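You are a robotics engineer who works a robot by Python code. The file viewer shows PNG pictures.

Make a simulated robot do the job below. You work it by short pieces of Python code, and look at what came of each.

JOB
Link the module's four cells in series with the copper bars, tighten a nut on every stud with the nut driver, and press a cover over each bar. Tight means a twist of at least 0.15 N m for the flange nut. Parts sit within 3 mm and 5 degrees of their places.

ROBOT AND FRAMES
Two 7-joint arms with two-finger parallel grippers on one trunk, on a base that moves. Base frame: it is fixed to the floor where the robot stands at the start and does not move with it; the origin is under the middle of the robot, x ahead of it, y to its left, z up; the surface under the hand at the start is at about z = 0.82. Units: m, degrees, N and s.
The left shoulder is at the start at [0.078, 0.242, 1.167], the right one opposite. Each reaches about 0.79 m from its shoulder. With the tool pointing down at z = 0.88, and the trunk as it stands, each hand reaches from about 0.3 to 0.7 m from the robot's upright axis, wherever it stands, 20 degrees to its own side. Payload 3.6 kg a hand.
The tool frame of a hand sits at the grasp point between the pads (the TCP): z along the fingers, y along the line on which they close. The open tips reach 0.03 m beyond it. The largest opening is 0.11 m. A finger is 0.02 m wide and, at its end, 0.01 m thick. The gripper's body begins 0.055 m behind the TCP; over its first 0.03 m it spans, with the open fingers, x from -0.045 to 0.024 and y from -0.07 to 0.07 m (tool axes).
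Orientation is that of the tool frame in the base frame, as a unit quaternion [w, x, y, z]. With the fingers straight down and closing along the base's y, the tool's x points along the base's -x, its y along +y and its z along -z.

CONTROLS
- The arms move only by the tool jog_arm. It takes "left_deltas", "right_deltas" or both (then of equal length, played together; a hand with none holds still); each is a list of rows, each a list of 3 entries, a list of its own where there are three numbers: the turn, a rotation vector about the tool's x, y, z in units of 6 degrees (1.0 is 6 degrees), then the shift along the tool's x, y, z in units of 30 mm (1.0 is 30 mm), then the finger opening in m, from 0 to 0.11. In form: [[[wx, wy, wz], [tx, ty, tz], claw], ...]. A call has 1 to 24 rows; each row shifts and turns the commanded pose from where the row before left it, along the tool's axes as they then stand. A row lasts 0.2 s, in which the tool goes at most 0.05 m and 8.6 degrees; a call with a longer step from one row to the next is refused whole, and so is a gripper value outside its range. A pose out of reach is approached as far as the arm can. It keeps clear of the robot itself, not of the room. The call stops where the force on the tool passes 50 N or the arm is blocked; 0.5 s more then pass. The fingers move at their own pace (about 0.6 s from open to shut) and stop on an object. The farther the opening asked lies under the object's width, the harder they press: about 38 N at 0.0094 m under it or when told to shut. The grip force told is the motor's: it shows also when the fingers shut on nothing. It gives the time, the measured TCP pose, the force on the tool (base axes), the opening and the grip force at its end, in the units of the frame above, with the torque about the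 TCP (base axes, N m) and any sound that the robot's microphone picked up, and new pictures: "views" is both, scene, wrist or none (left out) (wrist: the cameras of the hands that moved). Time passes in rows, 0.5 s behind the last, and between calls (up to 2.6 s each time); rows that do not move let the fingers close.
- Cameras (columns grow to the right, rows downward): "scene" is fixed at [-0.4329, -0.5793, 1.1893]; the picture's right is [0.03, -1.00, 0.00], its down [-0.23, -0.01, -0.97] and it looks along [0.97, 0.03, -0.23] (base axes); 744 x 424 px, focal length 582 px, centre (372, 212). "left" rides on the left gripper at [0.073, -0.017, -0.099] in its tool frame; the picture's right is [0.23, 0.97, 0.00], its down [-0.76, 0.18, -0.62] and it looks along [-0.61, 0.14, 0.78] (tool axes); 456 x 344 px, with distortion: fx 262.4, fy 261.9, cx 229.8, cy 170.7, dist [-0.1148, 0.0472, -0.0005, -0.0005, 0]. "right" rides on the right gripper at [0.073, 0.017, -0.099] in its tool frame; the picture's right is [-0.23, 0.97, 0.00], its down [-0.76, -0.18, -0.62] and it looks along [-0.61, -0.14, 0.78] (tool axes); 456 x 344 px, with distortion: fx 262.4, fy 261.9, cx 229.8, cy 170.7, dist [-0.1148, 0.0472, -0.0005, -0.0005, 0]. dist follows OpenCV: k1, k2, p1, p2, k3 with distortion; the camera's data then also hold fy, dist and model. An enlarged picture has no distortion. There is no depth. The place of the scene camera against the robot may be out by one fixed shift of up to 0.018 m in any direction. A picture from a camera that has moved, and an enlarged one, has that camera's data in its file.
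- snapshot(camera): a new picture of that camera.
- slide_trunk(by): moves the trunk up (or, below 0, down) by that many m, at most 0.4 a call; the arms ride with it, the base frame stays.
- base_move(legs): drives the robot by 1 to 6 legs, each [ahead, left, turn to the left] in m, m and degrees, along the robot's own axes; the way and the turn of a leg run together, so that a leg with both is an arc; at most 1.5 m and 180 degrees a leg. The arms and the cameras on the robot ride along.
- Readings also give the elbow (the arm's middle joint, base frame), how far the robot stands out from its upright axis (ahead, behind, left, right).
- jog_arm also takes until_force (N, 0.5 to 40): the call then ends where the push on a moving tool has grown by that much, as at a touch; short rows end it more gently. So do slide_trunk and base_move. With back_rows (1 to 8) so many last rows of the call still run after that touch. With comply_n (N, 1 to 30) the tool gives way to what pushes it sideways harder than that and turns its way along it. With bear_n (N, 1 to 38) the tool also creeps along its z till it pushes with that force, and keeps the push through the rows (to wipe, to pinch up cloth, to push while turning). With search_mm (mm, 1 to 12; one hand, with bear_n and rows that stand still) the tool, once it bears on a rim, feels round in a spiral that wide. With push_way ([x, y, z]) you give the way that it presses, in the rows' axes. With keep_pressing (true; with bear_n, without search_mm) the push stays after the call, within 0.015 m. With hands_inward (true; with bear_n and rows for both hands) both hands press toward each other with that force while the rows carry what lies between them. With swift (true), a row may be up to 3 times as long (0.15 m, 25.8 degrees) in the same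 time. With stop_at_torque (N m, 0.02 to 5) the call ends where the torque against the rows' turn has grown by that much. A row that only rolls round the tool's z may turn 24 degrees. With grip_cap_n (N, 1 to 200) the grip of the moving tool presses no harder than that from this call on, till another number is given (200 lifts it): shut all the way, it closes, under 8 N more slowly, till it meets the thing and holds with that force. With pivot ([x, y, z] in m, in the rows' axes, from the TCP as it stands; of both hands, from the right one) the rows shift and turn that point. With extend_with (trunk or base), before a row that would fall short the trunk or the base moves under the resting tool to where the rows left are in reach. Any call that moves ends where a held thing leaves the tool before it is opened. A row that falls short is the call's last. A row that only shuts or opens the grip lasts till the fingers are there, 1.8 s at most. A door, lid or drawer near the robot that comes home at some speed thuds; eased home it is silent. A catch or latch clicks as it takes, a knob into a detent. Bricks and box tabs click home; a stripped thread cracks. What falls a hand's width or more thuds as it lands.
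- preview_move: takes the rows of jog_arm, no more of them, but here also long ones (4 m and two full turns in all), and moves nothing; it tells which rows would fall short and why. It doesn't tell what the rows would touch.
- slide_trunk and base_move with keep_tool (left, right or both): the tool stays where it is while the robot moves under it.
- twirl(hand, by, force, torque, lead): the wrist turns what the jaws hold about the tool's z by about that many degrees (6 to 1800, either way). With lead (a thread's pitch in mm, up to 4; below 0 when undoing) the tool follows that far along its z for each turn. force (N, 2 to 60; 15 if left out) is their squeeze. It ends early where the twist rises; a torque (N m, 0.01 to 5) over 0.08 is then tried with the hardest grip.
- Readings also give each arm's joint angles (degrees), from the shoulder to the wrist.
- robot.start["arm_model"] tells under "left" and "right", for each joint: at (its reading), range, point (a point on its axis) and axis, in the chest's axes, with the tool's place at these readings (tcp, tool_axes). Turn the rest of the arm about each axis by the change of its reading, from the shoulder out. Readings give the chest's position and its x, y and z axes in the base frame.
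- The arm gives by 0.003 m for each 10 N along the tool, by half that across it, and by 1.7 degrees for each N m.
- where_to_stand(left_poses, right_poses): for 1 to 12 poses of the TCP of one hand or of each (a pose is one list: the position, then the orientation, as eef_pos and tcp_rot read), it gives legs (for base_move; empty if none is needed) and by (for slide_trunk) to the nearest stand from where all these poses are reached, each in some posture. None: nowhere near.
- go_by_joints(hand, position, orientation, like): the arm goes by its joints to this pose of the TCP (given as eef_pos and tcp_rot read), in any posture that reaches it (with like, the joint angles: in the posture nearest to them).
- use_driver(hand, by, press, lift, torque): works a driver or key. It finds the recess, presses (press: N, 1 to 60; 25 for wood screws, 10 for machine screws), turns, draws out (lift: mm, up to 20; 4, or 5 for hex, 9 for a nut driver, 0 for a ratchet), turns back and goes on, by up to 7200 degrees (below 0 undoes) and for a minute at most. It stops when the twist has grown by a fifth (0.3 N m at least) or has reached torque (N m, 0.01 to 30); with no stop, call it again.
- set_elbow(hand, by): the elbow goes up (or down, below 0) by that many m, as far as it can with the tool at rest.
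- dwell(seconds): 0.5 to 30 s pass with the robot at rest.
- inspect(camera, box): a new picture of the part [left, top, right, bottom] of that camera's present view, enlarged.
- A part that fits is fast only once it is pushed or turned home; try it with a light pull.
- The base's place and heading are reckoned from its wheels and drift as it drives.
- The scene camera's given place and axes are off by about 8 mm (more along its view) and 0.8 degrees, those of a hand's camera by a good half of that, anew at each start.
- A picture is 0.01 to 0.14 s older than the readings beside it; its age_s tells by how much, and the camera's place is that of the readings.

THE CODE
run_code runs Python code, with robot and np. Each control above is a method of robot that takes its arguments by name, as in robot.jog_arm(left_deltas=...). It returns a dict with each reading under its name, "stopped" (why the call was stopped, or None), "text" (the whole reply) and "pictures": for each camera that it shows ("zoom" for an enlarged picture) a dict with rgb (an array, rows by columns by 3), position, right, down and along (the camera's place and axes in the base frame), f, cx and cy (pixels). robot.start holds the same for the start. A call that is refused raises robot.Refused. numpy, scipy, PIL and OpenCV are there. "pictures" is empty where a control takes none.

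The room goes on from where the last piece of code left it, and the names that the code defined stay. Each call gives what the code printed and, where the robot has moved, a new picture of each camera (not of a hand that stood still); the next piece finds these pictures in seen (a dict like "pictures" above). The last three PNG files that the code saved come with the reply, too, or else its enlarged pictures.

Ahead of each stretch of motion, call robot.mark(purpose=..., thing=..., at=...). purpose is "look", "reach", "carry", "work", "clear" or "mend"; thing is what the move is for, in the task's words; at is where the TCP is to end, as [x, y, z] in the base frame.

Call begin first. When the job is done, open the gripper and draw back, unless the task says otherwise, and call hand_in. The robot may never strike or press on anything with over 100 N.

Request:
begin()

```text
The code runs in /workdir/runs/start0.
t: 0.0
left_eef_pos: [0.4108, -0.0223, 1.2162]
left_tcp_rot: [0.0, -0.001, 1.0, 0.0]
left_wrist_force: [-0.5, 0.1, 0.0]
left_moment: [0.03, -0.01, -0.01]
left_grip_width: 0.11
left_finger_force: 0.0
left_joint angles: [137.7, 6.9, -93.3, 83.2, -92.1, 118.0, -142.5]
left_elbow: [0.3275, 0.2522, 1.3588]
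right_eef_pos: [0.3061, -0.3638, 1.148]
right_tcp_rot: [-0.001, 0.0, 1.0, 0.0]
right_wrist_force: [-0.3, -0.3, -0.9]
right_moment: [-0.01, -0.05, -0.03]
right_grip_width: 0.11
right_finger_force: 0.1
right_joint angles: [26.2, 142.7, -8.1, 129.4, 163.8, -84.3, 42.7]
right_elbow: [0.0357, -0.4346, 1.4084]
trunk travel left (down, up): [-0.283, 0.48]
robot x, y, heading: [0.002, 0.0007, -0.1]
stands out: [0.469, 0.27, 0.31, 0.508]
chest position: [0.0594, -0.0002, 1.1706]
chest axes: [[0.9866, 0.0, -0.1632], [0.0, 1.0, 0.0002], [0.1632, -0.0002, 0.9866]]
at 0 s; pictures: scene, right, left
```

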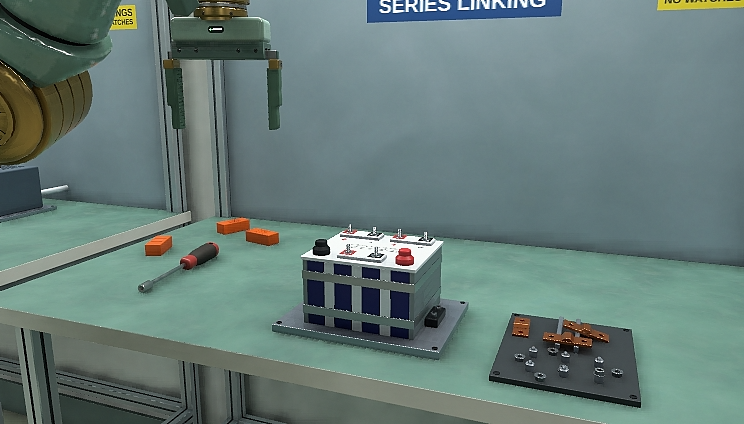

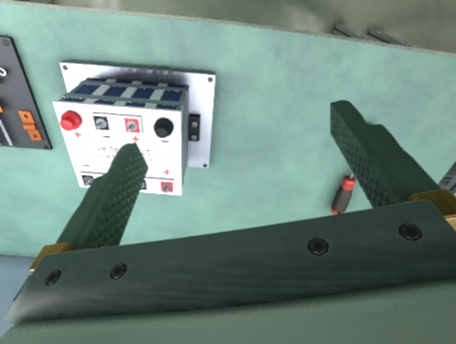

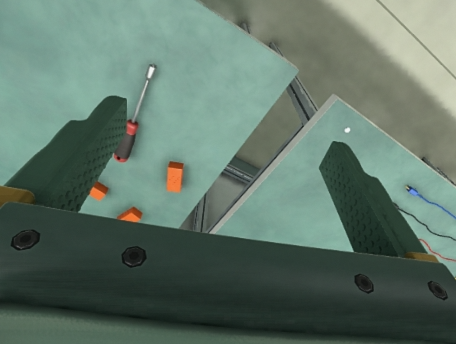

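```python
import json
print({k:(v if k not in('pictures',) else list(v)) for k,v in robot.start.items() if k!='text'})
for c,p in robot.start['pictures'].items():
    print(c,{k:v for k,v in p.items() if k!='rgb'})
r=robot.inspect(camera='scene',box=[260,200,480,370])
r=robot.inspect(camera='scene',box=[480,295,660,415])
r=robot.inspect(camera='scene',box=[120,200,300,310])
```

```text
{'stopped': None, 't': 0.0, 'left_eef_pos': [0.4108, -0.0223, 1.2162], 'left_tcp_rot': [0.0, -0.001, 1.0, 0.0], 'left_wrist_force': [-0.5, 0.1, 0.0], 'left_moment': [0.03, -0.01, -0.01], 'left_grip_width': 0.11, 'left_finger_force': 0.0, 'left_joint angles': [137.7, 6.9, -93.3, 83.2, -92.1, 118.0, -142.5], 'left_elbow': [0.3275, 0.2522, 1.3588], 'right_eef_pos': [0.3061, -0.3638, 1.148], 'right_tcp_rot': [-0.001, 0.0, 1.0, 0.0], 'right_wrist_force': [-0.3, -0.3, -0.9], 'right_moment': [-0.01, -0.05, -0.03], 'right_grip_width': 0.11, 'right_finger_force': 0.1, 'right_joint angles': [26.2, 142.7, -8.1, 129.4, 163.8, -84.3, 42.7], 'right_elbow': [0.0357, -0.4346, 1.4084], 'trunk travel left (down, up)': [-0.283, 0.48], 'robot x, y, heading': [0.002, 0.0007, -0.1], 'stands out': [0.469, 0.27, 0.31, 0.508], 'chest position': [0.0594, -0.0002, 1.1706], 'chest axes': [[0.9866, 0.0, -0.1632], [0.0, 1.0, 0.0002], [0.1632, -0.0002, 0.9866]], 'pictures': ['scene', 'right', 'left'], 'arm_model': {'left': {'at': [137.68, 6.88, -93.27, 83.18, -92.13, 118.04, -142.55], 'range': [[-66.0, 170.0], [-23.0, 147.0], [-147.0, 147.0], [2.0, 144.0], [-164.0, 164.0], [-164.0, 164.0], [-172.0, 172.0]], 'point': [[0.0195, 0.1739, 0.0002], [0.0195, 0.2419, 0.0002], [0.082, 0.2531, 0.0689], [0.2315, 0.2504, 0.2307], [0.269, 0.168, 0.2645], [0.3084, -0.022, 0.2913], [0.3173, -0.022, 0.237]], 'axis': [[0.0, -1.0, 0.0002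], [-0.7397, 0.0001, 0.673], [-0.6681, -0.12, -0.7343], [0.7339, 0.0566, -0.6769], [-0.2013, 0.9699, -0.1371], [0.4372, 0.6883, 0.5789], [-0.1629, 0.0003, 0.9866]], 'slides': [False, False, False, False, False, False, False], 'tcp': [0.3393, -0.022, 0.1039], 'tool_axes': [[-0.9866, -0.0014, -0.1629], [-0.0013, 1.0, -0.0005], [0.1629, -0.0003, -0.9866]]}, 'right': {'at': [26.23, 142.7, -8.08, 129.43, 163.85, -84.31, 42.69], 'range': [[-66.0, 170.0], [-23.0, 147.0], [-147.0, 147.0], [2.0, 144.0], [-164.0, 164.0], [-164.0, 164.0], [-172.0, 172.0]], 'point': [[0.0195, -0.1735, 0.0002], [0.0195, -0.2415, 0.0002], [-0.0135, -0.2982, 0.067], [-0.0633, -0.4338, 0.2334], [0.0324, -0.422, 0.2401], [0.2162, -0.3636, 0.206], [0.2251, -0.3635, 0.1518]], 'axis': [[0.0, -1.0, 0.0002], [-0.8969, 0.0, -0.4423], [-0.3518, -0.6059, 0.7135], [-0.1392, 0.7876, 0.6002], [0.9384, 0.2985, -0.174], [0.6614, -0.6357, -0.3982], [0.1627, 0.0005, -0.9867]], 'slides': [False, False, False, False, False, False, False], 'tcp': [0.2471, -0.3635, 0.0186], 'tool_axes': [[-0.9867, -0.0009, -0.1627], [-0.001, 1.0, 0.0004], [0.1627, 0.0005, -0.9867]]}}}
scene {'position': array([-0.4329, -0.5793,  1.1893]), 'right': array([ 0.033 , -0.9995,  0.    ]), 'down': array([-0.2263, -0.0075, -0.974 ]), 'along': array([ 0.9735,  0.0321, -0.2265]), 'f': 582.5, 'cx': 372.0, 'cy': 212.0, 'age_s': 0.061}
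right {'position': array([ 0.2313, -0.3471,  1.2455]), 'right': array([2.262e-01, 9.741e-01, 4.000e-04]), 'down': array([ 0.7623, -0.1773,  0.6224]), 'along': array([ 0.6063, -0.1405, -0.7827]), 'f': 262.4, 'cx': 229.8, 'cy': 170.7, 'fy': 261.9, 'dist': array([-0.1148,  0.0472, -0.0005, -0.0005,  0.    ]), 'model': 'radial', 'age_s': 0.043}
left {'position': array([ 0.3391, -0.0399,  1.3158]), 'right': array([-0.2291,  0.9734, -0.0015]), 'down': array([0.7612, 0.18  , 0.623 ]), 'along': array([ 0.6066,  0.1416, -0.7823]), 'f': 262.4, 'cx': 229.8, 'cy': 170.7, 'fy': 261.9, 'dist': array([-0.1148,  0.0472, -0.0005, -0.0005,  0.    ]), 'model': 'radial', 'age_s': 0.02}
at 0 s; pictures: 002_zoom.png, 003_zoom.png, 004_zoom.png
```

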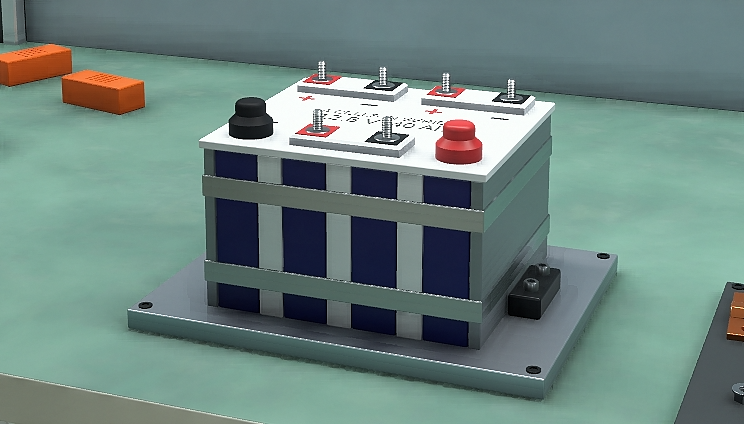

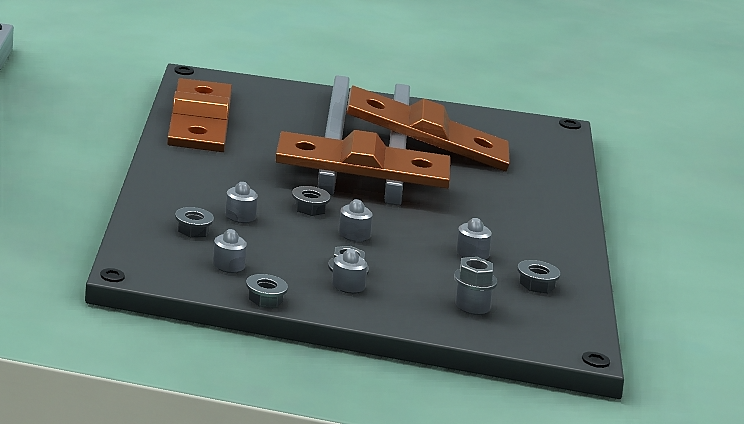

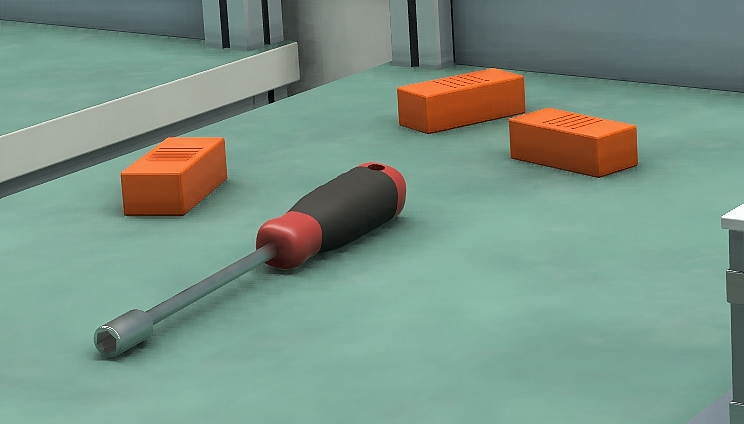

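```python
r=robot.inspect(camera='scene',box=[505,335,575,385])
r=robot.inspect(camera='scene',box=[560,340,630,390])
r=robot.inspect(camera='scene',box=[505,305,620,365])
```

```text
at 0 s; pictures: 005_zoom.png, 006_zoom.png, 007_zoom.png
```

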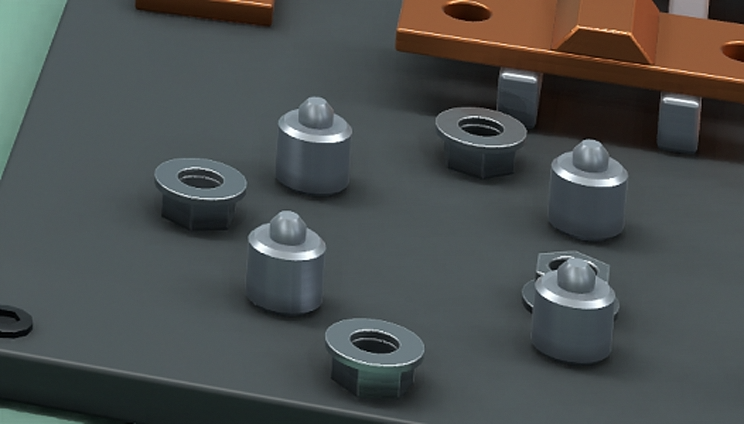

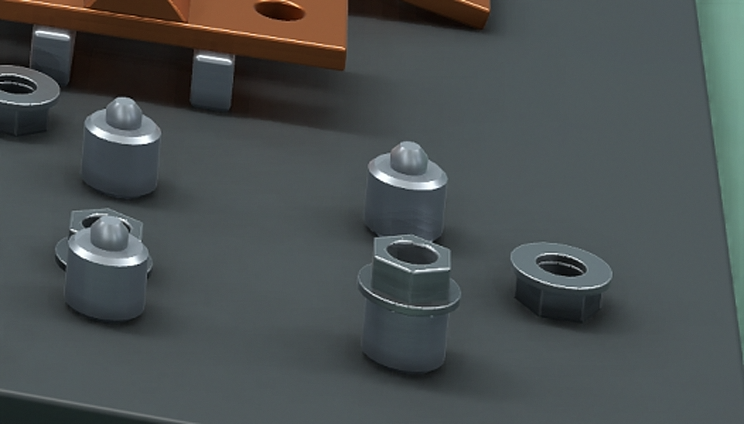

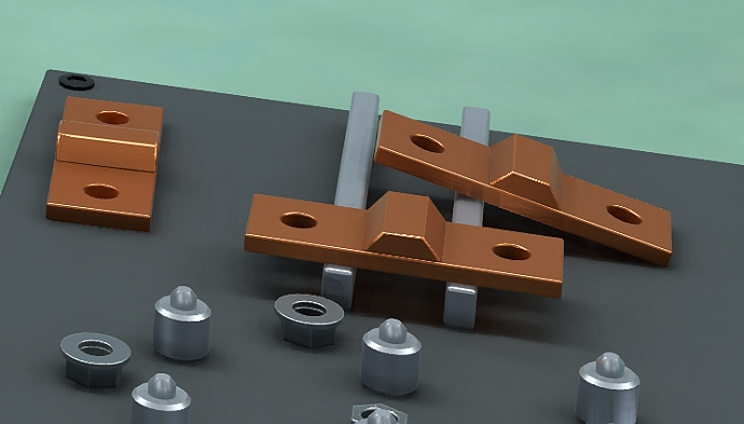

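```python
r=robot.inspect(camera='right',box=[40,55,230,205])
r=robot.inspect(camera='left',box=[70,50,230,240])
r=robot.inspect(camera='scene',box=[300,215,445,280])
```

```text
at 0 s; pictures: 008_zoom.png, 009_zoom.png, 010_zoom.png
```

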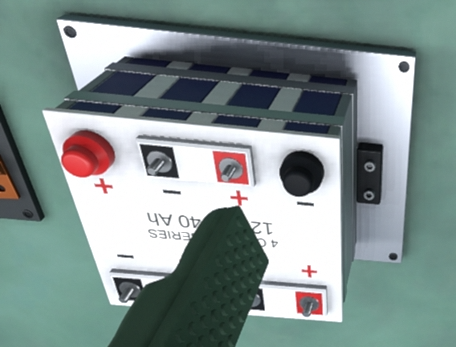

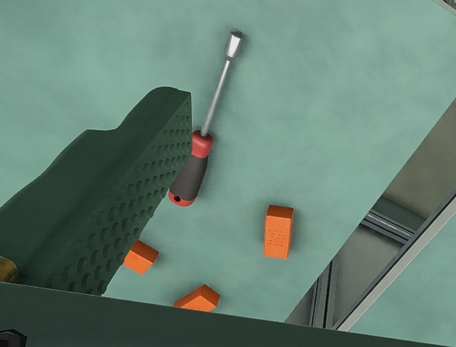

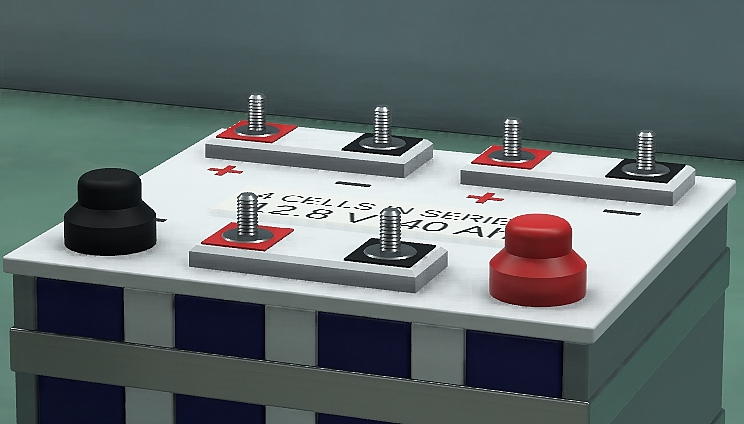

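```python
import cv2, numpy as np
from PIL import Image
from scipy.spatial.transform import Rotation as Rot
np.set_printoptions(precision=4,suppress=True,linewidth=150)
def ray(p,u,v):
    if 'dist' in p and p.get('dist') is not None:
        K=np.array([[p['f'],0,p['cx']],[0,p.get('fy',p['f']),p['cy']],[0,0,1.]])
        x,y=cv2.undistortPoints(np.array([[[u,v]]],float),K,np.array(p['dist'],float))[0,0]
    else:
        x=(u-p['cx'])/p['f']; y=(v-p['cy'])/p.get('fy',p['f'])
    d=x*np.array(p['right'])+y*np.array(p['down'])+np.array(p['along'])
    return np.array(p['position'],float),d/np.linalg.norm(d)
def onz(p,u,v,z):
    o,d=ray(p,u,v); return o+d*(z-o[2])/d[2]
def proj(p,X):
    X=np.atleast_2d(X)-np.array(p['position'])
    c=np.stack([X@p['right'],X@p['down'],X@p['along']],1)
    if 'dist' in p and p.get('dist') is not None:
        K=np.array([[p['f'],0,p['cx']],[0,p.get('fy',p['f']),p['cy']],[0,0,1.]])
        return cv2.projectPoints(c,np.zeros(3),np.zeros(3),K,np.array(p['dist'],float))[0][:,0]
    return np.stack([p['cx']+p['f']*c[:,0]/c[:,2],p['cy']+p.get('fy',p['f'])*c[:,1]/c[:,2]],1)
def tri(rays):
    A=np.zeros((3,3));b=np.zeros(3)
    for o,d in rays:
        M=np.eye(3)-np.outer(d,d);A+=M;b+=M@o
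    X=np.linalg.solve(A,b)
    return X,[float(np.linalg.norm(np.cross(X-o,d))) for o,d in rays]
def zoom(cam,box):
    return robot.inspect(camera=cam,box=[int(b) for b in box])['pictures']['zoom']
S0=robot.start['pictures']['scene'];R0=robot.start['pictures']['right'];L0=robot.start['pictures']['left']
zs_mod=zoom('scene',[260,200,480,370]); zr_mod=zoom('right',[40,55,230,205]); zs_tray=zoom('scene',[480,295,660,415]); zs_drv=zoom('scene',[120,200,300,310]); zl_drv=zoom('left',[70,50,230,240]); zs_top=zoom('scene',[300,215,445,280])
for z in (zs_mod,zr_mod,zl_drv): print({k:v for k,v in z.items() if k!='rgb'},z['rgb'].shape)
for n,a,b in [('screw FL',(145,305),(404,66)),('screw FR',(533,369),(70,32)),('topFL',(199,141),(343,124)),('topFR',(485,176),(43,109)),('stud F+',(317,110),(228,174)),('stud F-',(388,117),(151,170)),('stud B1',(322,62),(308,312))]:
    print(n,tri([ray(zs_mod,*a),ray(zr_mod,*b)]))
print('socket',tri([ray(zs_drv,108,341),ray(zl_drv,237,34)]))
print('hole',tri([ray(zs_drv,375,167),ray(zl_drv,177,198)]))
print('table edge',[onz(S0,u,v,0.82) for u,v in [(0,308),(300,366),(560,416)]])
print('tray',[onz(zs_tray,u,v,0.826) for u,v in [(86,284),(623,378),(590,122),(168,64)]])
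z1=zoom('scene',[150,40,300,140]); z2=zoom('right',[300,85,400,185]); z3=zoom('left',[50,85,150,185])
```

```text
{'position': array([-0.4329, -0.5793,  1.1893]), 'right': array([ 0.033 , -0.9995,  0.    ]), 'down': array([-0.2263, -0.0075, -0.974 ]), 'along': array([ 0.9735,  0.0321, -0.2265]), 'f': 1452.7, 'cx': 377.0, 'cy': 29.9, 'age_s': 0.061} (424, 744, 3)
{'position': array([ 0.2313, -0.3471,  1.2455]), 'right': array([0.2262, 0.9741, 0.0004]), 'down': array([ 0.7623, -0.1773,  0.6224]), 'along': array([ 0.6063, -0.1405, -0.7827]), 'f': 570.0, 'cx': 447.0, 'cy': 267.9, 'age_s': 0.043} (347, 456, 3)
{'position': array([ 0.3391, -0.0399,  1.3158]), 'right': array([-0.2291,  0.9734, -0.0015]), 'down': array([0.7612, 0.18  , 0.623 ]), 'along': array([ 0.6066,  0.1416, -0.7823]), 'f': 454.1, 'cx': 373.7, 'cy': 220.9, 'age_s': 0.02} (347, 456, 3)
screw FL (array([ 0.3633, -0.4123,  0.8345]), [0.003344198716641089, 0.0033441987166412624])
screw FR (array([ 0.2889, -0.6357,  0.8316]), [0.004784962273168649, 0.004784962273168624])
topFL (array([ 0.3569, -0.4446,  0.9363]), [0.007485158932338045, 0.0074851589323379495])
topFR (array([ 0.3094, -0.609 ,  0.933 ]), [0.005159001340812089, 0.005159001340812419])
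stud F+ (array([ 0.364 , -0.5139,  0.9531]), [0.005806632993804129, 0.005806632993803943])
stud F- (array([ 0.3512, -0.5556,  0.9532]), [0.005197880018247161, 0.005197880018247097])
stud B1 (array([ 0.4786, -0.5093,  0.9522]), [0.005299569236915117, 0.005299569236915161])
socket (array([ 0.5093, -0.1463,  0.83  ]), [0.0010719577983171744, 0.0010719577983170745])
hole (array([ 0.7208, -0.2054,  0.8512]), [0.0003409907248086944, 0.0003409907248085472])
table edge [array([0.4403, 0.0592, 0.82  ]), array([ 0.2611, -0.4621,  0.82  ]), array([ 0.1558, -0.77  ,  0.82  ])]
tray [array([ 0.2335, -0.7035,  0.826 ]), array([ 0.1779, -0.8677,  0.826 ]), array([ 0.3765, -0.9357,  0.826 ]), array([ 0.4323, -0.7721,  0.826 ])]
at 0 s; pictures: 017_zoom.png, 018_zoom.png, 019_zoom.png
```

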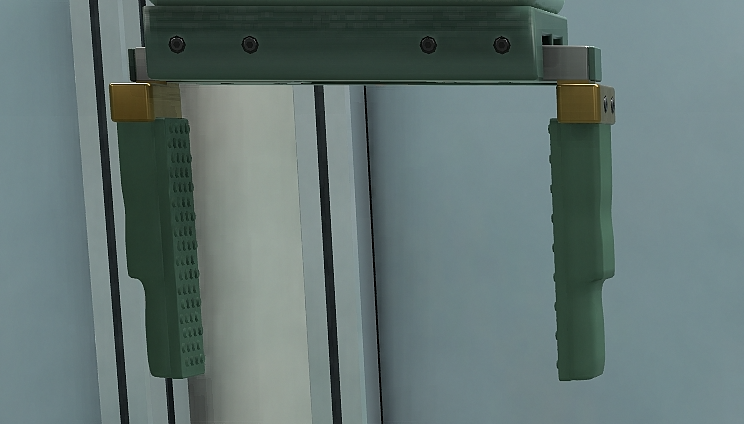

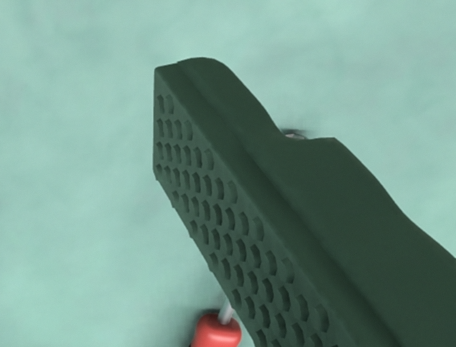

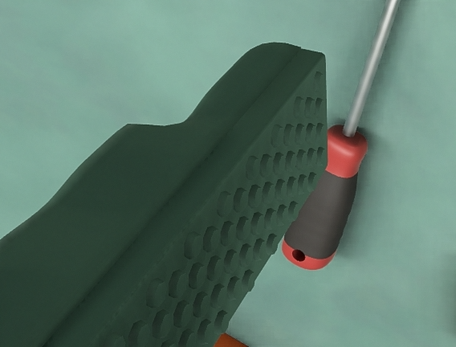

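```python
th=np.radians(-18.9); U=np.array([np.cos(th),np.sin(th),0]); V=np.array([-np.sin(th),np.cos(th),0]); Zv=np.array([0,0,1.])
def uv(X): X=np.array(X); return np.array([X@U,X@V,X[2]])
# covers
for n,pts in [('c1',[(123,214),(183,213),(227,179)]),('c2',[(399,125),(428,133),(525,112)]),('c3',[(511,157),(600,176),(637,165)])]:
    P=[onz(zs_drv,u,v,0.82) for u,v in pts]
    print(n,[uv(p) for p in P],np.linalg.norm(P[0]-P[1]),np.linalg.norm(P[1]-P[2]), (P[0]+P[2])/2)
print('driver',uv([0.5093,-0.1463,0.83]),uv([0.7208,-0.2054,0.85]))
zs_n1=zoom('scene',[505,335,575,385]); zs_n2=zoom('scene',[560,340,630,390]); zs_b=zoom('scene',[505,305,620,365])
def width(p,a,b,z):
    c=onz(p,(a[0]+b[0])/2,(a[1]+b[1])/2,z)
    o,d1=ray(p,*a);o,d2=ray(p,*b)
    return np.linalg.norm(c-o)*np.linalg.norm(d1-d2),c,uv(c)
print('flange',width(zs_n1,(154,177),(247,181),0.833))
print('flange',width(zs_n2,(511,262),(612,268),0.833))
print('peg',width(zs_n1,(248,241),(326,244),0.836))
print('pin',width(zs_n1,(270,232),(307,233),0.838))
print('stud',width(zs_top,(238,215),(256,215),0.95))
P=[onz(zs_b,u,v,0.838) for u,v in [(254,194),(245,235),(564,283),(563,238),(299,219),(513,253)]]
print([uv(p) for p in P],np.linalg.norm(P[0]-P[1]),np.linalg.norm(P[1]-P[2]),np.linalg.norm(P[4]-P[5]))
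def quat(Rm):
    q=Rot.from_matrix(Rm).as_quat(); return [q[3],q[0],q[1],q[2]]
def mat(q): return Rot.from_quat([q[1],q[2],q[3],q[0]]).as_matrix()
RD=np.array([[-1,0,0],[0,1,0],[0,0,-1.]])
def Rz(a): return Rot.from_euler('z',a,degrees=True).as_matrix()
def down(yaw): return Rz(yaw)@RD
def pose(p,Rm): return [float(x) for x in list(p)+quat(Rm)]
mod=[np.array([0.357,-0.535,0.98]),np.array([0.478,-0.51,0.98]),np.array([0.435,-0.635,0.98])]
Lp=[pose(m,down(-19)) for m in mod]+[pose([0.67,-0.19,0.85],down(-19))]
Rp=[pose(m,down(-19)) for m in mod]+[pose([0.22,-0.85,0.86],down(-19)),pose([0.37,-0.87,0.86],down(-19))]
print(robot.where_to_stand(left_poses=Lp,right_poses=Rp))
```

```text
c1 [array([0.7119, 0.1798, 0.82  ]), array([0.7251, 0.1502, 0.82  ]), array([0.7875, 0.1715, 0.82  ])] 0.03238500610462047 0.06592225979074441 [ 0.7662 -0.0767  0.82  ]
c2 [array([0.924, 0.15 , 0.82 ]), array([0.9143, 0.1217, 0.82  ]), array([0.9799, 0.0932, 0.82  ])] 0.029919159516085588 0.07157692759448026 [ 0.94   -0.1933  0.82  ]
c3 [array([0.8858, 0.0433, 0.82  ]), array([ 0.8695, -0.0273,  0.82  ]), array([ 0.8974, -0.0359,  0.82  ])] 0.07246571514303812 0.02918087885716709 [ 0.8447 -0.2853  0.82  ]
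driver [0.5292 0.0266 0.83  ] [0.7485 0.0392 0.85  ]
flange (np.float64(0.013912006372376183), array([ 0.2728, -0.7495,  0.833 ]), array([ 0.5009, -0.6207,  0.833 ]))
flange (np.float64(0.01363637975807638), array([ 0.2363, -0.862 ,  0.833 ]), array([ 0.5027, -0.739 ,  0.833 ]))
peg (np.float64(0.011222601483901086), array([ 0.2469, -0.7566,  0.836 ]), array([ 0.4787, -0.6359,  0.836 ]))
pin (np.float64(0.005316858397311467), array([ 0.2462, -0.7566,  0.838 ]), array([ 0.478, -0.636,  0.838]))
stud (np.float64(0.0050203807198949965), array([ 0.3664, -0.5188,  0.95  ]), array([ 0.5147, -0.3721,  0.95  ]))
[array([ 0.5767, -0.6451,  0.838 ]), array([ 0.5548, -0.645 ,  0.838 ]), array([ 0.5548, -0.7087,  0.838 ]), array([ 0.5773, -0.7083,  0.838 ]), array([ 0.5671, -0.6552,  0.838 ]), array([ 0.5659, -0.6985,  0.838 ])] 0.021842371188721267 0.06370085819409807 0.043372235908285484
{'stopped': None, 'text': 'legs: [[0.075, -0.375, 0.0], [0.0, 0.0, -15.0]]\nby: 0.0', 'legs': [[0.075, -0.375, 0.0], [0.0, 0.0, -15.0]], 'by': 0.0, 'pictures': {}}
at 0 s; pictures: scene, 020_zoom.png, 021_zoom.png, 022_zoom.png
```

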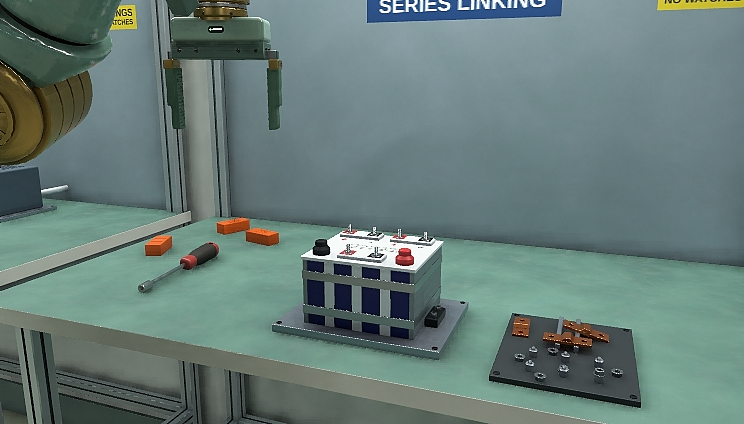

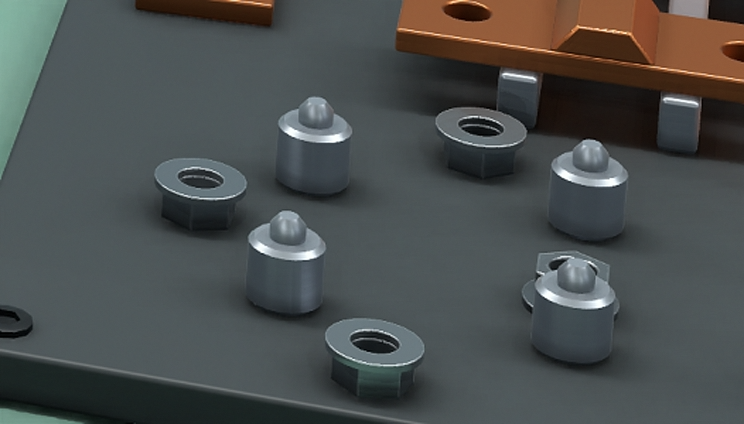

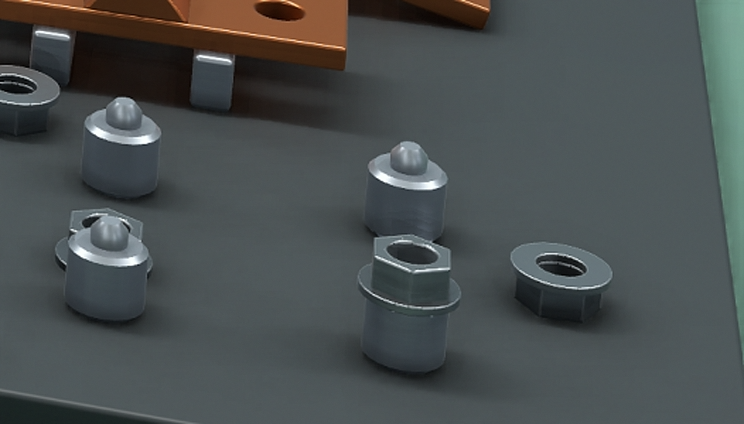

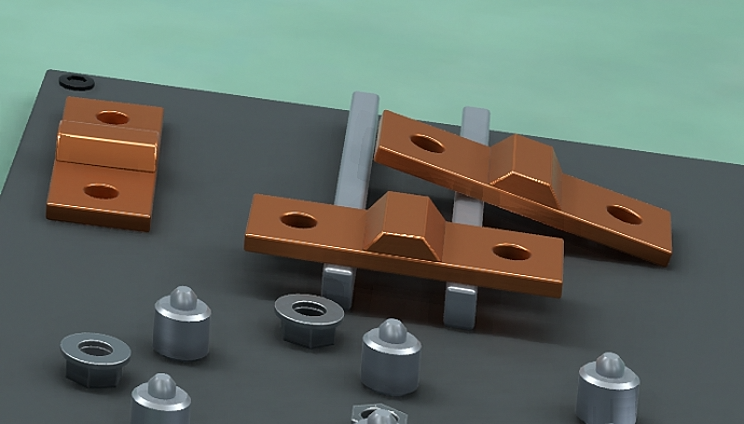

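```python
zr_f1=zoom('right',[300,85,400,185]); zr_f0=zoom('right',[85,125,185,225]); zl_f0=zoom('left',[50,85,150,185]); zl_f1=zoom('left',[290,125,390,225])
d=0.11*U-0.34*V
a=th
al=Rz(-np.degrees(a)/2)@d/(np.sin(a/2)/(a/2))
print(d,al)
endp=d+Rz(-18.9)@np.array([0.3061,-0.3638,1.148])
robot.mark(purpose='reach',thing='copper bars on the tray',at=[float(x) for x in endp])
r=robot.base_move(legs=[[float(al[0]),float(al[1]),-18.8]])
print(r['text'])
```

```text
[-0.0061 -0.3573  0.    ] [ 0.0529 -0.3551  0.    ]
t: 2.7
left_eef_pos: [0.3721, -0.514, 1.2166]
left_tcp_rot: [0.0, 0.169, 0.986, -0.001]
left_wrist_force: [-0.5, 0.7, 0.3]
left_moment: [-0.01, -0.02, 0.01]
left_grip_width: 0.11
left_finger_force: 0.0
left_joint angles: [137.7, 6.8, -93.3, 83.0, -92.1, 118.1, -142.6]
left_elbow: [0.3822, -0.2287, 1.3579]
right_eef_pos: [0.1587, -0.8003, 1.148]
right_tcp_rot: [0.0, 0.17, 0.986, 0.0]
right_wrist_force: [0.5, 0.2, 0.4]
right_moment: [-0.01, -0.01, 0.02]
right_grip_width: 0.11
right_finger_force: 0.2
right_joint angles: [26.2, 142.7, -8.1, 129.4, 163.9, -84.4, 42.7]
right_elbow: [-0.122, -0.7761, 1.4126]
trunk travel left (down, up): [-0.283, 0.48]
robot x, y, heading: [-0.0085, -0.3533, -19.3]
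stands out: [0.47, 0.301, 0.311, 0.507]
chest position: [0.0468, -0.3743, 1.1701]
chest axes: [[0.9298, -0.3301, -0.1628], [0.3345, 0.9424, -0.0008], [0.1537, -0.0537, 0.9867]]
at 3 s; pictures: scene, right, left, 026_zoom.png, 027_zoom.png, 028_zoom.png
```

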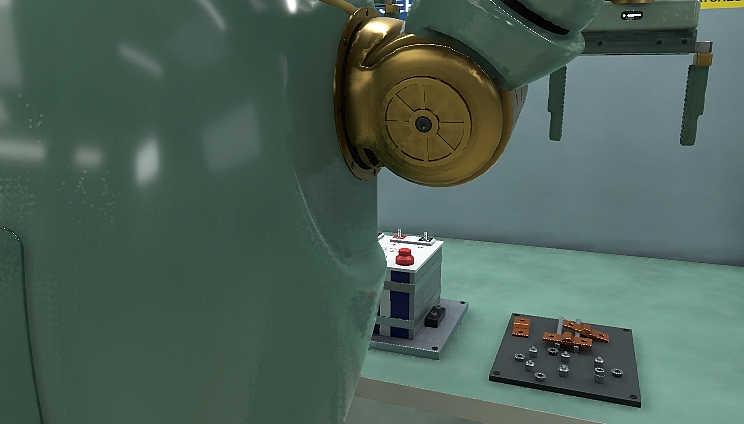

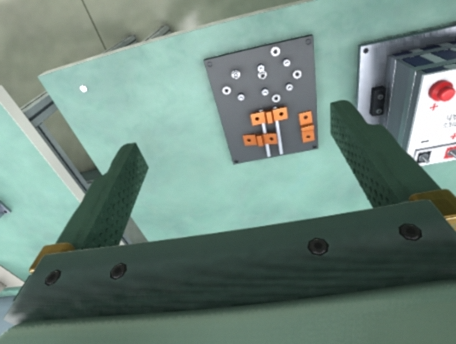

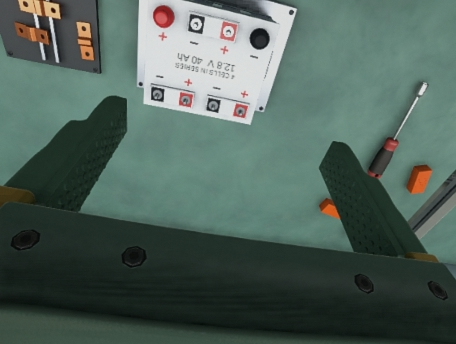

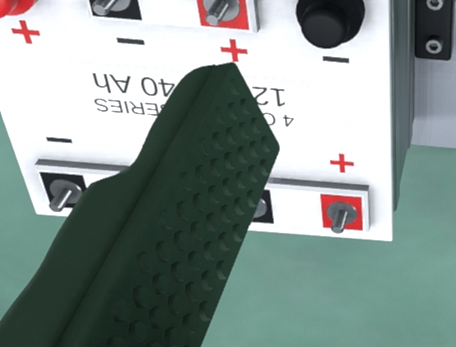

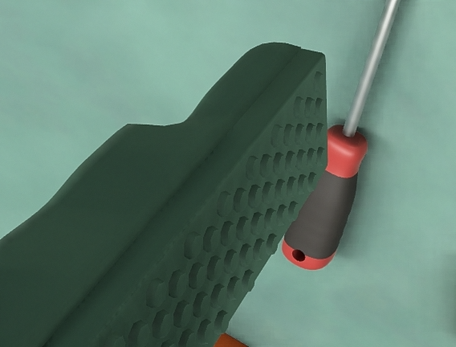

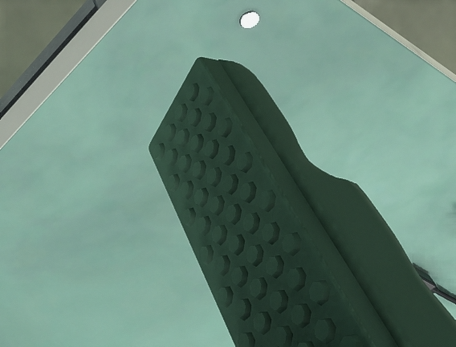

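```python
last=r
def tp(hand,r=None):
    r=r or last
    return np.array(r[hand+'_eef_pos']),mat(r[hand+'_tcp_rot'])
def cam_in_tool(p,hand,r):
    t,Rm=tp(hand,r)
    C=np.stack([p['right'],p['down'],p['along']],1)
    return Rm.T@(np.array(p['position'])-t),Rm.T@C
for h in('left','right'):
    print(h,*cam_in_tool(robot.start['pictures'][h],h,robot.start),sep='\n')
    print(h,*cam_in_tool(r['pictures'][h] if h in r['pictures'] else seen[h],h,r),sep='\n')
for nm,z,h,sy in[('zr_f1',zr_f1,'right',1),('zr_f0',zr_f0,'right',-1),('zl_f0',zl_f0,'left',-1),('zl_f1',zl_f1,'left',1)]:
    t,Rm=tp(h,robot.start)
    print(nm,proj(z,[t+Rm@np.array([sx*0.01,sy*0.055,0.03]) for sx in(1,-1)]).round(1).tolist(),z['f'])
A_r_tray=zoom('right',[195,25,335,170]); A_l_mod=zoom('left',[130,0,300,130]); A_r_mod=zoom('right',[350,30,456,180]); A_l_tray=zoom('left',[0,0,110,85])
for n,z in(('a',A_r_tray),('b',A_l_mod),('c',A_l_tray)):
    Image.fromarray(z['rgb']).resize((z['rgb'].shape[1]*2,z['rgb'].shape[0]*2),Image.LANCZOS).save(n+'.png'); print(z['rgb'].shape,z['f'])
```

```text
left
[ 0.0717 -0.0175 -0.0996]
[[ 0.2272 -0.7616 -0.6069]
 [ 0.9739  0.1785  0.1404]
 [ 0.0015 -0.623   0.7823]]
left
[ 0.072  -0.0169 -0.0986]
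[[ 0.227  -0.7624 -0.606 ]
 [ 0.9739  0.1761  0.1433]
 [-0.0026 -0.6228  0.7824]]
right
[ 0.075   0.0167 -0.0974]
[[-0.2262 -0.7611 -0.6079]
 [ 0.9741 -0.1773 -0.1405]
 [-0.0009 -0.6239  0.7815]]
right
[ 0.074   0.0165 -0.0999]
[[-0.226  -0.7638 -0.6046]
 [ 0.9741 -0.1765 -0.1411]
 [ 0.0011 -0.6208  0.784 ]]
zr_f1 [[151.3, 59.8], [150.2, 169.7]] 862.5
zr_f0 [[228.9, 56.6], [278.0, 146.9]] 876.2
zl_f0 [[346.7, 36.7], [346.9, 148.4]] 861.1
zl_f1 [[181.0, 36.7], [131.5, 128.1]] 869.7
(347, 456, 3) 597.4
(347, 456, 3) 652.1
(347, 456, 3) 963.5
at 3 s; pictures: a.png, b.png, c.png
```

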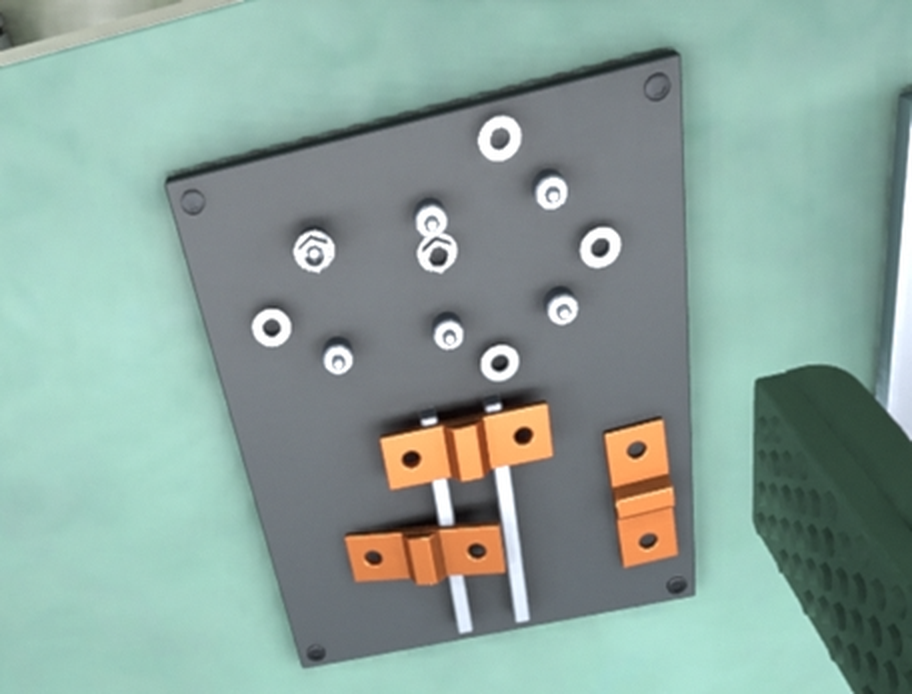

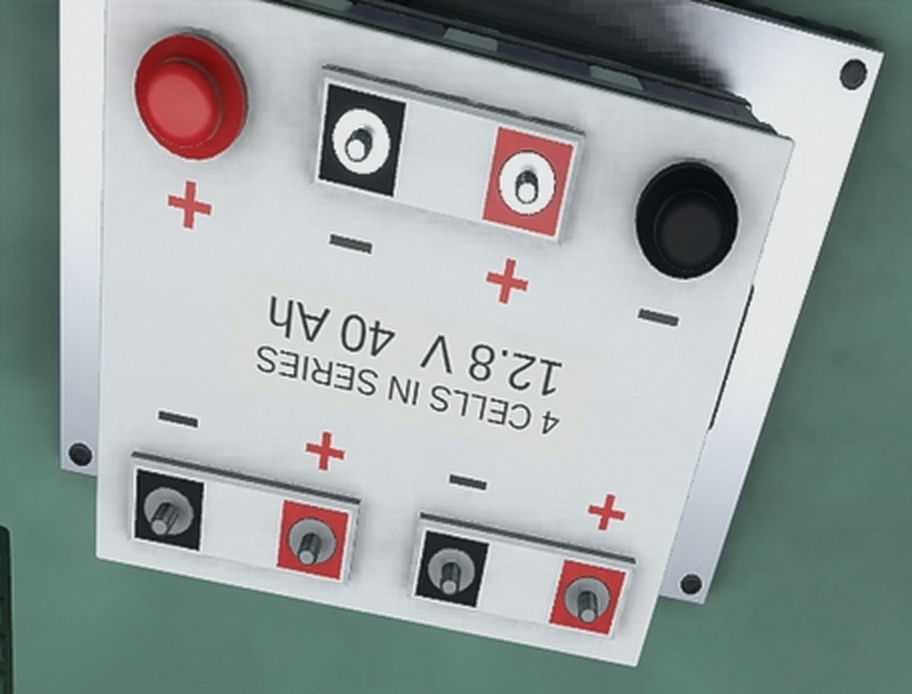

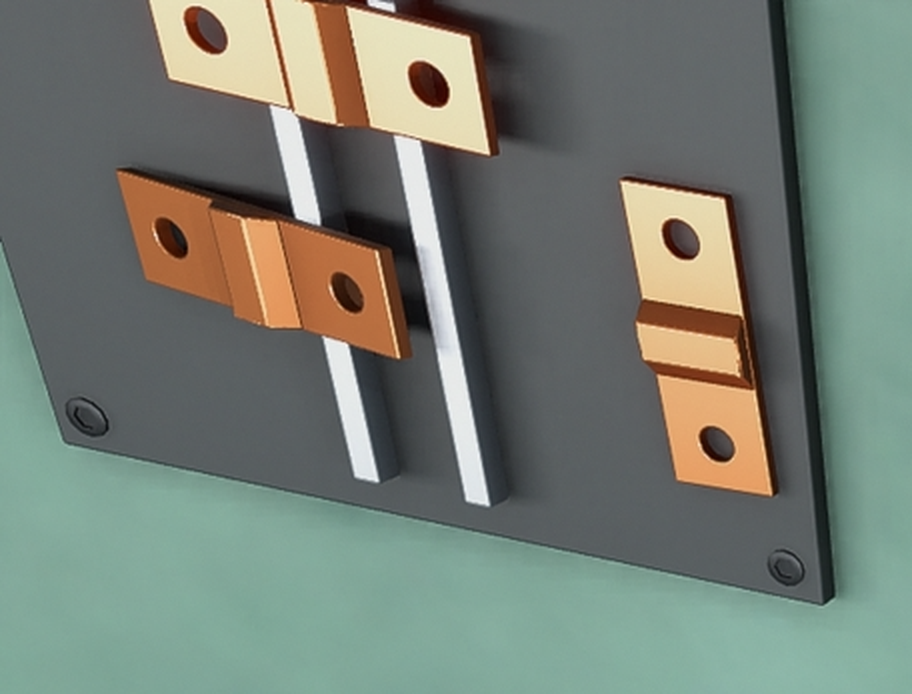

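```python
from scipy.optimize import least_squares
from scipy.spatial.transform import Slerp
AM=robot.start['arm_model']
def rv(v): return Rot.from_rotvec(v).as_matrix()
def fk_chest(hand,q):
    m=AM[hand]; p=np.array(m['tcp']); Rm=np.array(m['tool_axes']).T
    pts=[np.array(x) for x in m['point']]; P=[x.copy() for x in pts]
    for j in range(6,-1,-1):
        ax=np.array(m['axis'][j]); ax=ax/np.linalg.norm(ax)
        Q=rv(ax*np.radians(q[j]-m['at'][j]))
        p=pts[j]+Q@(p-pts[j]); Rm=Q@Rm
        for k in range(j+1,7): P[k]=pts[j]+Q@(P[k]-pts[j])
    return p,Rm,P
def fk(hand,q,r=None):
    r=r or last
    C=np.array(r['chest axes']).T; c=np.array(r['chest position'])
    p,Rm,P=fk_chest(hand,q)
    return c+C@p,C@Rm,[c+C@x for x in P]
for h in('left','right'):
    p,Rm,P=fk(h,last[h+'_joint angles']); print(h,p,tp(h)[0],P[3],last[h+'_elbow']); print(Rm,tp(h)[1],sep='\n')
print(AM['left']['tool_axes'])
H=lambda *a:[x/2 for x in a]
for n,(u,v),z in [('b1 hole R',(411,459),.84),('b1 hole L',(523,435),.84),('b2 R',(373,557),.832),('b2 L',(477,550),.841),('b3 f',(636,449),.83),('b3 b',(648,540),.83),
  ('nA',(499,138),.833),('nB',(600,246),.833),('nC',(499,362),.833),('nD',(271,327),.833),('nE',(438,255),.833),('nF',(314,253),.843),
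  ('tFL',(679,56),.827),('tFR',(166,184),.827),('tBR',(303,668),.827),('tBL',(695,595),.827)]:
    X=onz(A_r_tray,u/2,v/2,z); print(n,X,uv(X))
for n,(u,v) in [('F-',(361,140)),('F+',(527,182)),('B4-',(168,510)),('B3+',(312,539)),('B2-',(452,569)),('B1+',(587,597))]:
    X=onz(A_l_mod,u/2,v/2,0.94); print(n,X,uv(X))
```

```text
left [ 0.371  -0.513   1.2177] [ 0.3721 -0.514   1.2166] [ 0.3811 -0.2275  1.3599] [0.3822, -0.2287, 1.3579]
[[-0.9433  0.332  -0.0011]
 [ 0.3319  0.9433 -0.001 ]
 [ 0.0007 -0.0013 -1.    ]]
[[-0.9429  0.333  -0.0003]
 [ 0.333   0.9429 -0.002 ]
 [-0.0003 -0.002  -1.    ]]
right [ 0.1576 -0.7995  1.1485] [ 0.1587 -0.8003  1.148 ] [-0.1212 -0.7748  1.4111] [-0.122, -0.7761, 1.4126]
[[-0.9427  0.3339 -0.0017]
 [ 0.3338  0.9426  0.0002]
 [ 0.0017 -0.0003 -1.0001]]
[[-0.9423  0.3349  0.    ]
 [ 0.3349  0.9423  0.    ]
 [ 0.      0.     -1.    ]]
[[-0.9866, -0.0014, -0.1629], [-0.0013, 1.0, -0.0005], [0.1629, -0.0003, -0.9866]]
b1 hole R [ 0.2955 -0.8335  0.84  ] [ 0.5496 -0.6929  0.84  ]
b1 hole L [ 0.3093 -0.7938  0.84  ] [ 0.5497 -0.6508  0.84  ]
b2 R [ 0.3296 -0.8693  0.832 ] [ 0.5934 -0.7156  0.832 ]
b2 L [ 0.3439 -0.8306  0.841 ] [ 0.5944 -0.6744  0.841 ]
b3 f [ 0.3432 -0.7607  0.83  ] [ 0.5711 -0.6085  0.83  ]
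b3 b [ 0.3837 -0.7722  0.83  ] [ 0.6131 -0.6063  0.83  ]
nA [ 0.214  -0.7554  0.833 ] [ 0.4472 -0.6454  0.833 ]
nB [ 0.2635 -0.7417  0.833 ] [ 0.4895 -0.6164  0.833 ]
nC [ 0.2822 -0.7892  0.833 ] [ 0.5226 -0.6552  0.833 ]
nD [ 0.2267 -0.8517  0.833 ] [ 0.4904 -0.7323  0.833 ]
nE [ 0.2364 -0.7897  0.833 ] [ 0.4794 -0.6705  0.833 ]
nF [ 0.2101 -0.8235  0.843 ] [ 0.4655 -0.7111  0.843 ]
tFL [ 0.2246 -0.6968  0.827 ] [ 0.4382 -0.5865  0.827 ]
tFR [ 0.1685 -0.8559  0.827 ] [ 0.4366 -0.7551  0.827 ]
tBR [ 0.3654 -0.9252  0.827 ] [ 0.6453 -0.757   0.827 ]
tBL [ 0.4216 -0.7658  0.827 ] [ 0.6469 -0.5879  0.827 ]
F- [ 0.3488 -0.5549  0.94  ] [ 0.5097 -0.412   0.94  ]
F+ [ 0.3627 -0.5145  0.94  ] [ 0.5098 -0.3692  0.94  ]
B4- [ 0.4372 -0.6304  0.94  ] [ 0.6178 -0.4548  0.94  ]
B3+ [ 0.4508 -0.5898  0.94  ] [ 0.6176 -0.412   0.94  ]
B2- [ 0.465  -0.5493  0.94  ] [ 0.6179 -0.369   0.94  ]
B1+ [ 0.4788 -0.5089  0.94  ] [ 0.6179 -0.3264  0.94  ]
at 3 s; pictures: none, as the robot has not moved
```

```python
M=np.stack([U,V,Zv],1)   # bench frame -> base frame
def W2B(p): return M@np.array(p,float)
def Rx(a): return Rot.from_euler('x',a,degrees=True).as_matrix()
def Ry(a): return Rot.from_euler('y',a,degrees=True).as_matrix()
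def cur(hand,r=None):
    p,Rm=tp(hand,r); return M.T@p,M.T@Rm
def ang(A,B): return np.degrees(np.linalg.norm(Rot.from_matrix(A.T@B).as_rotvec()))
def dense(wps,blend=0.03):
    # wps: list of (p,R,grip); dense samples with rounded corners
    P=[];Q=[];G=[]
    for a,b in zip(wps[:-1],wps[1:]):
        L=max(np.linalg.norm(np.array(b[0])-a[0]),ang(a[1],b[1])/8.6*0.05,1e-4)
        n=max(2,int(np.ceil(L/0.0005)))
        s=np.arange(n)/n
        P+=list(np.array(a[0])+np.outer(s,np.array(b[0])-a[0])); G+=list(a[2]+s*(b[2]-a[2]))
        Q+=list(Slerp([0,1],Rot.from_matrix([a[1],b[1]]))(s).as_quat())
    P.append(np.array(wps[-1][0],float));Q.append(Rot.from_matrix(wps[-1][1]).as_quat());G.append(wps[-1][2])
    P=np.array(P);Q=np.array(Q);G=np.array(G)
    for i in range(1,len(Q)):
        if Q[i]@Q[i-1]<0:Q[i]*=-1
    k=int(blend/0.0005)
    if k>0 and len(wps)>2:
        def sm(A):
            c=np.vstack([np.zeros((1,A.shape[1])),np.cumsum(A,0)]);n=len(A);i=np.arange(n);h=np.minimum(k,np.minimum(i,n-1-i))
            return (c[i+h+1]-c[i-h])/(2*h+1)[:,None]
        P=sm(P);Q=sm(Q)
    return P,Rot.from_quat(Q),G
def sample(wps,n=None,vmax=0.04,blend=0.03,nmin=2):
    P,Q,G=dense(wps,blend)
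    ds=np.maximum(np.linalg.norm(np.diff(P,axis=0),axis=1),(Q[:-1].inv()*Q[1:]).magnitude()/np.radians(8.6)*0.05)+1e-9
    S=np.r_[0,np.cumsum(ds)];L=S[-1]
    def prof(n):
        t=np.arange(1,n+1);w=np.minimum(np.minimum(t,n+1-t),3.0) ; return np.cumsum(w)/w.sum(),w.max()/w.sum()
    if n is None:
        n=nmin
        while prof(n)[1]*L>vmax:n+=1
    s=prof(n)[0]*L;s[-1]=L
    s=np.clip(s,0,L)
    return np.stack([np.interp(s,S,P[:,j]) for j in range(3)],1),Slerp(S,Q)(s).as_matrix(),np.interp(s,S,G)
def torows(p0,R0,P,Rs,G):
    rows=[]
    for p,Rm,g in zip(P,Rs,G):
        rows.append([[float(x) for x in np.degrees(Rot.from_matrix(R0.T@Rm).as_rotvec())/6],[float(x) for x in R0.T@(p-p0)/0.03],float(np.clip(g,0,0.11))])
        p0,R0=p,Rm
    return rows
CMD={h:[*cur(h),0.11] for h in('left','right')}
def plan(hand,wps,n=None,**k):
    s=CMD[hand]; w=[tuple(s)];
    for x in wps: w.append((np.array(x[0],float),x[1] if x[1] is not None else w[-1][1],x[2] if len(x)>2 and x[2] is not None else w[-1][2]))
    P,Rs,G=sample(w,n,**k)
    return torows(s[0],s[1],P,Rs,G),list(w[-1])
def rep(r,hands=('left','right')):
    print('t',r['t'],'stopped:',r['stopped'])
    for h in hands:
        p,Rm=cur(h,r)
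        e=np.degrees(Rot.from_matrix(Rm@CMD[h][1].T).as_rotvec())
        print(h,'p',p,'err mm',((p-CMD[h][0])*1000).round(1),'rot',e.round(2),'F',(M.T@r[h+'_wrist_force']).round(1),'M',(M.T@r[h+'_moment']).round(2),'w',r[h+'_grip_width'],'gf',r[h+'_finger_force'],'q',r[h+'_joint angles'])
    keys=set(r.keys())
    for ln in r['text'].split('\n'):
        if not any(ln.startswith(k) for k in('left_','right_','t:','trunk travel','robot x','stands out','chest','at ')): print('  |',ln)
def go(left=None,right=None,vmax=0.04,blend=0.03,nmin=2,hold=0,**kw):
    global last
    W={h:w for h,w in(('left',left),('right',right)) if w is not None}
    n=max(len(plan(h,w,vmax=vmax,blend=blend,nmin=nmin)[0]) for h,w in W.items())
    pl={h:plan(h,w,n=n,blend=blend) for h,w in W.items()}
    rows={h:pl[h][0]+[[[0,0,0],[0,0,0],float(pl[h][1][2])]]*hold for h in W}
    N=n+hold
    for i in range(0,N,24):
        r=robot.jog_arm(**{h+'_deltas':rows[h][i:i+24] for h in W},**kw); last=r
        if r['stopped']: break
    for h in W: CMD[h]=pl[h][1]
    rep(r,list(W))
    if r['stopped']:
        for h in W: CMD[h]=[*cur(h),CMD[h][2]]
    return r
def prev(hand,wps):
    s=CMD[hand]
    rows=torows(s[0],s[1],[np.array(w[0],float) for w in wps],[w[1] for w in wps],[0.05]*len(wps))
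    print(robot.preview_move(**{hand+'_deltas':rows})['text'])
def mark(purpose,thing,at): robot.mark(purpose=purpose,thing=thing,at=[float(x) for x in W2B(at)])
for yaw in(90,-90):
    print('yaw',yaw,down(yaw)[:,0])
    prev('right',[([.55,-.672,.93],down(yaw)),([.55,-.672,.865],down(yaw)),([.55,-.672,1.02],down(yaw)),([.618,-.348,1.02],down(yaw)),([.618,-.348,.97],down(yaw)),([.51,-.39,.97],down(yaw)),([.52,-.66,.86],down(yaw)),([.52,-.66,1.0],down(yaw)),([.5,-.58,1.08],Rx(90)@down(yaw))])
prev('left',[([.5,-.18,1.12],Rx(-45)@down(0)),([.5,-.52,1.08],Rx(-90)@down(0)),([.618,-.455,1.0],down(0)),([.618,-.326,.98],down(0))])
```

```text
yaw 90 [-0. -1.  0.]
right hand would fall short: row 4, 5, 6, 7, 9 (row 4: joint 1, 2 at its end (1 is at the shoulder); short by 0.132 m and 0.0 degrees; another posture of the arm reaches the last pose; with extend_with the robot looks for a place from which the rows are in reach)
yaw -90 [-0.  1.  0.]
right hand would fall short: row 4, 5, 6, 7, 9 (row 4: joint 2, 7 at its end (1 is at the shoulder); short by 0.167 m and 0.0 degrees; another posture of the arm reaches the last pose; with extend_with the robot looks for a place from which the rows are in reach)
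every row is in reach
at 3 s; pictures: scene
```

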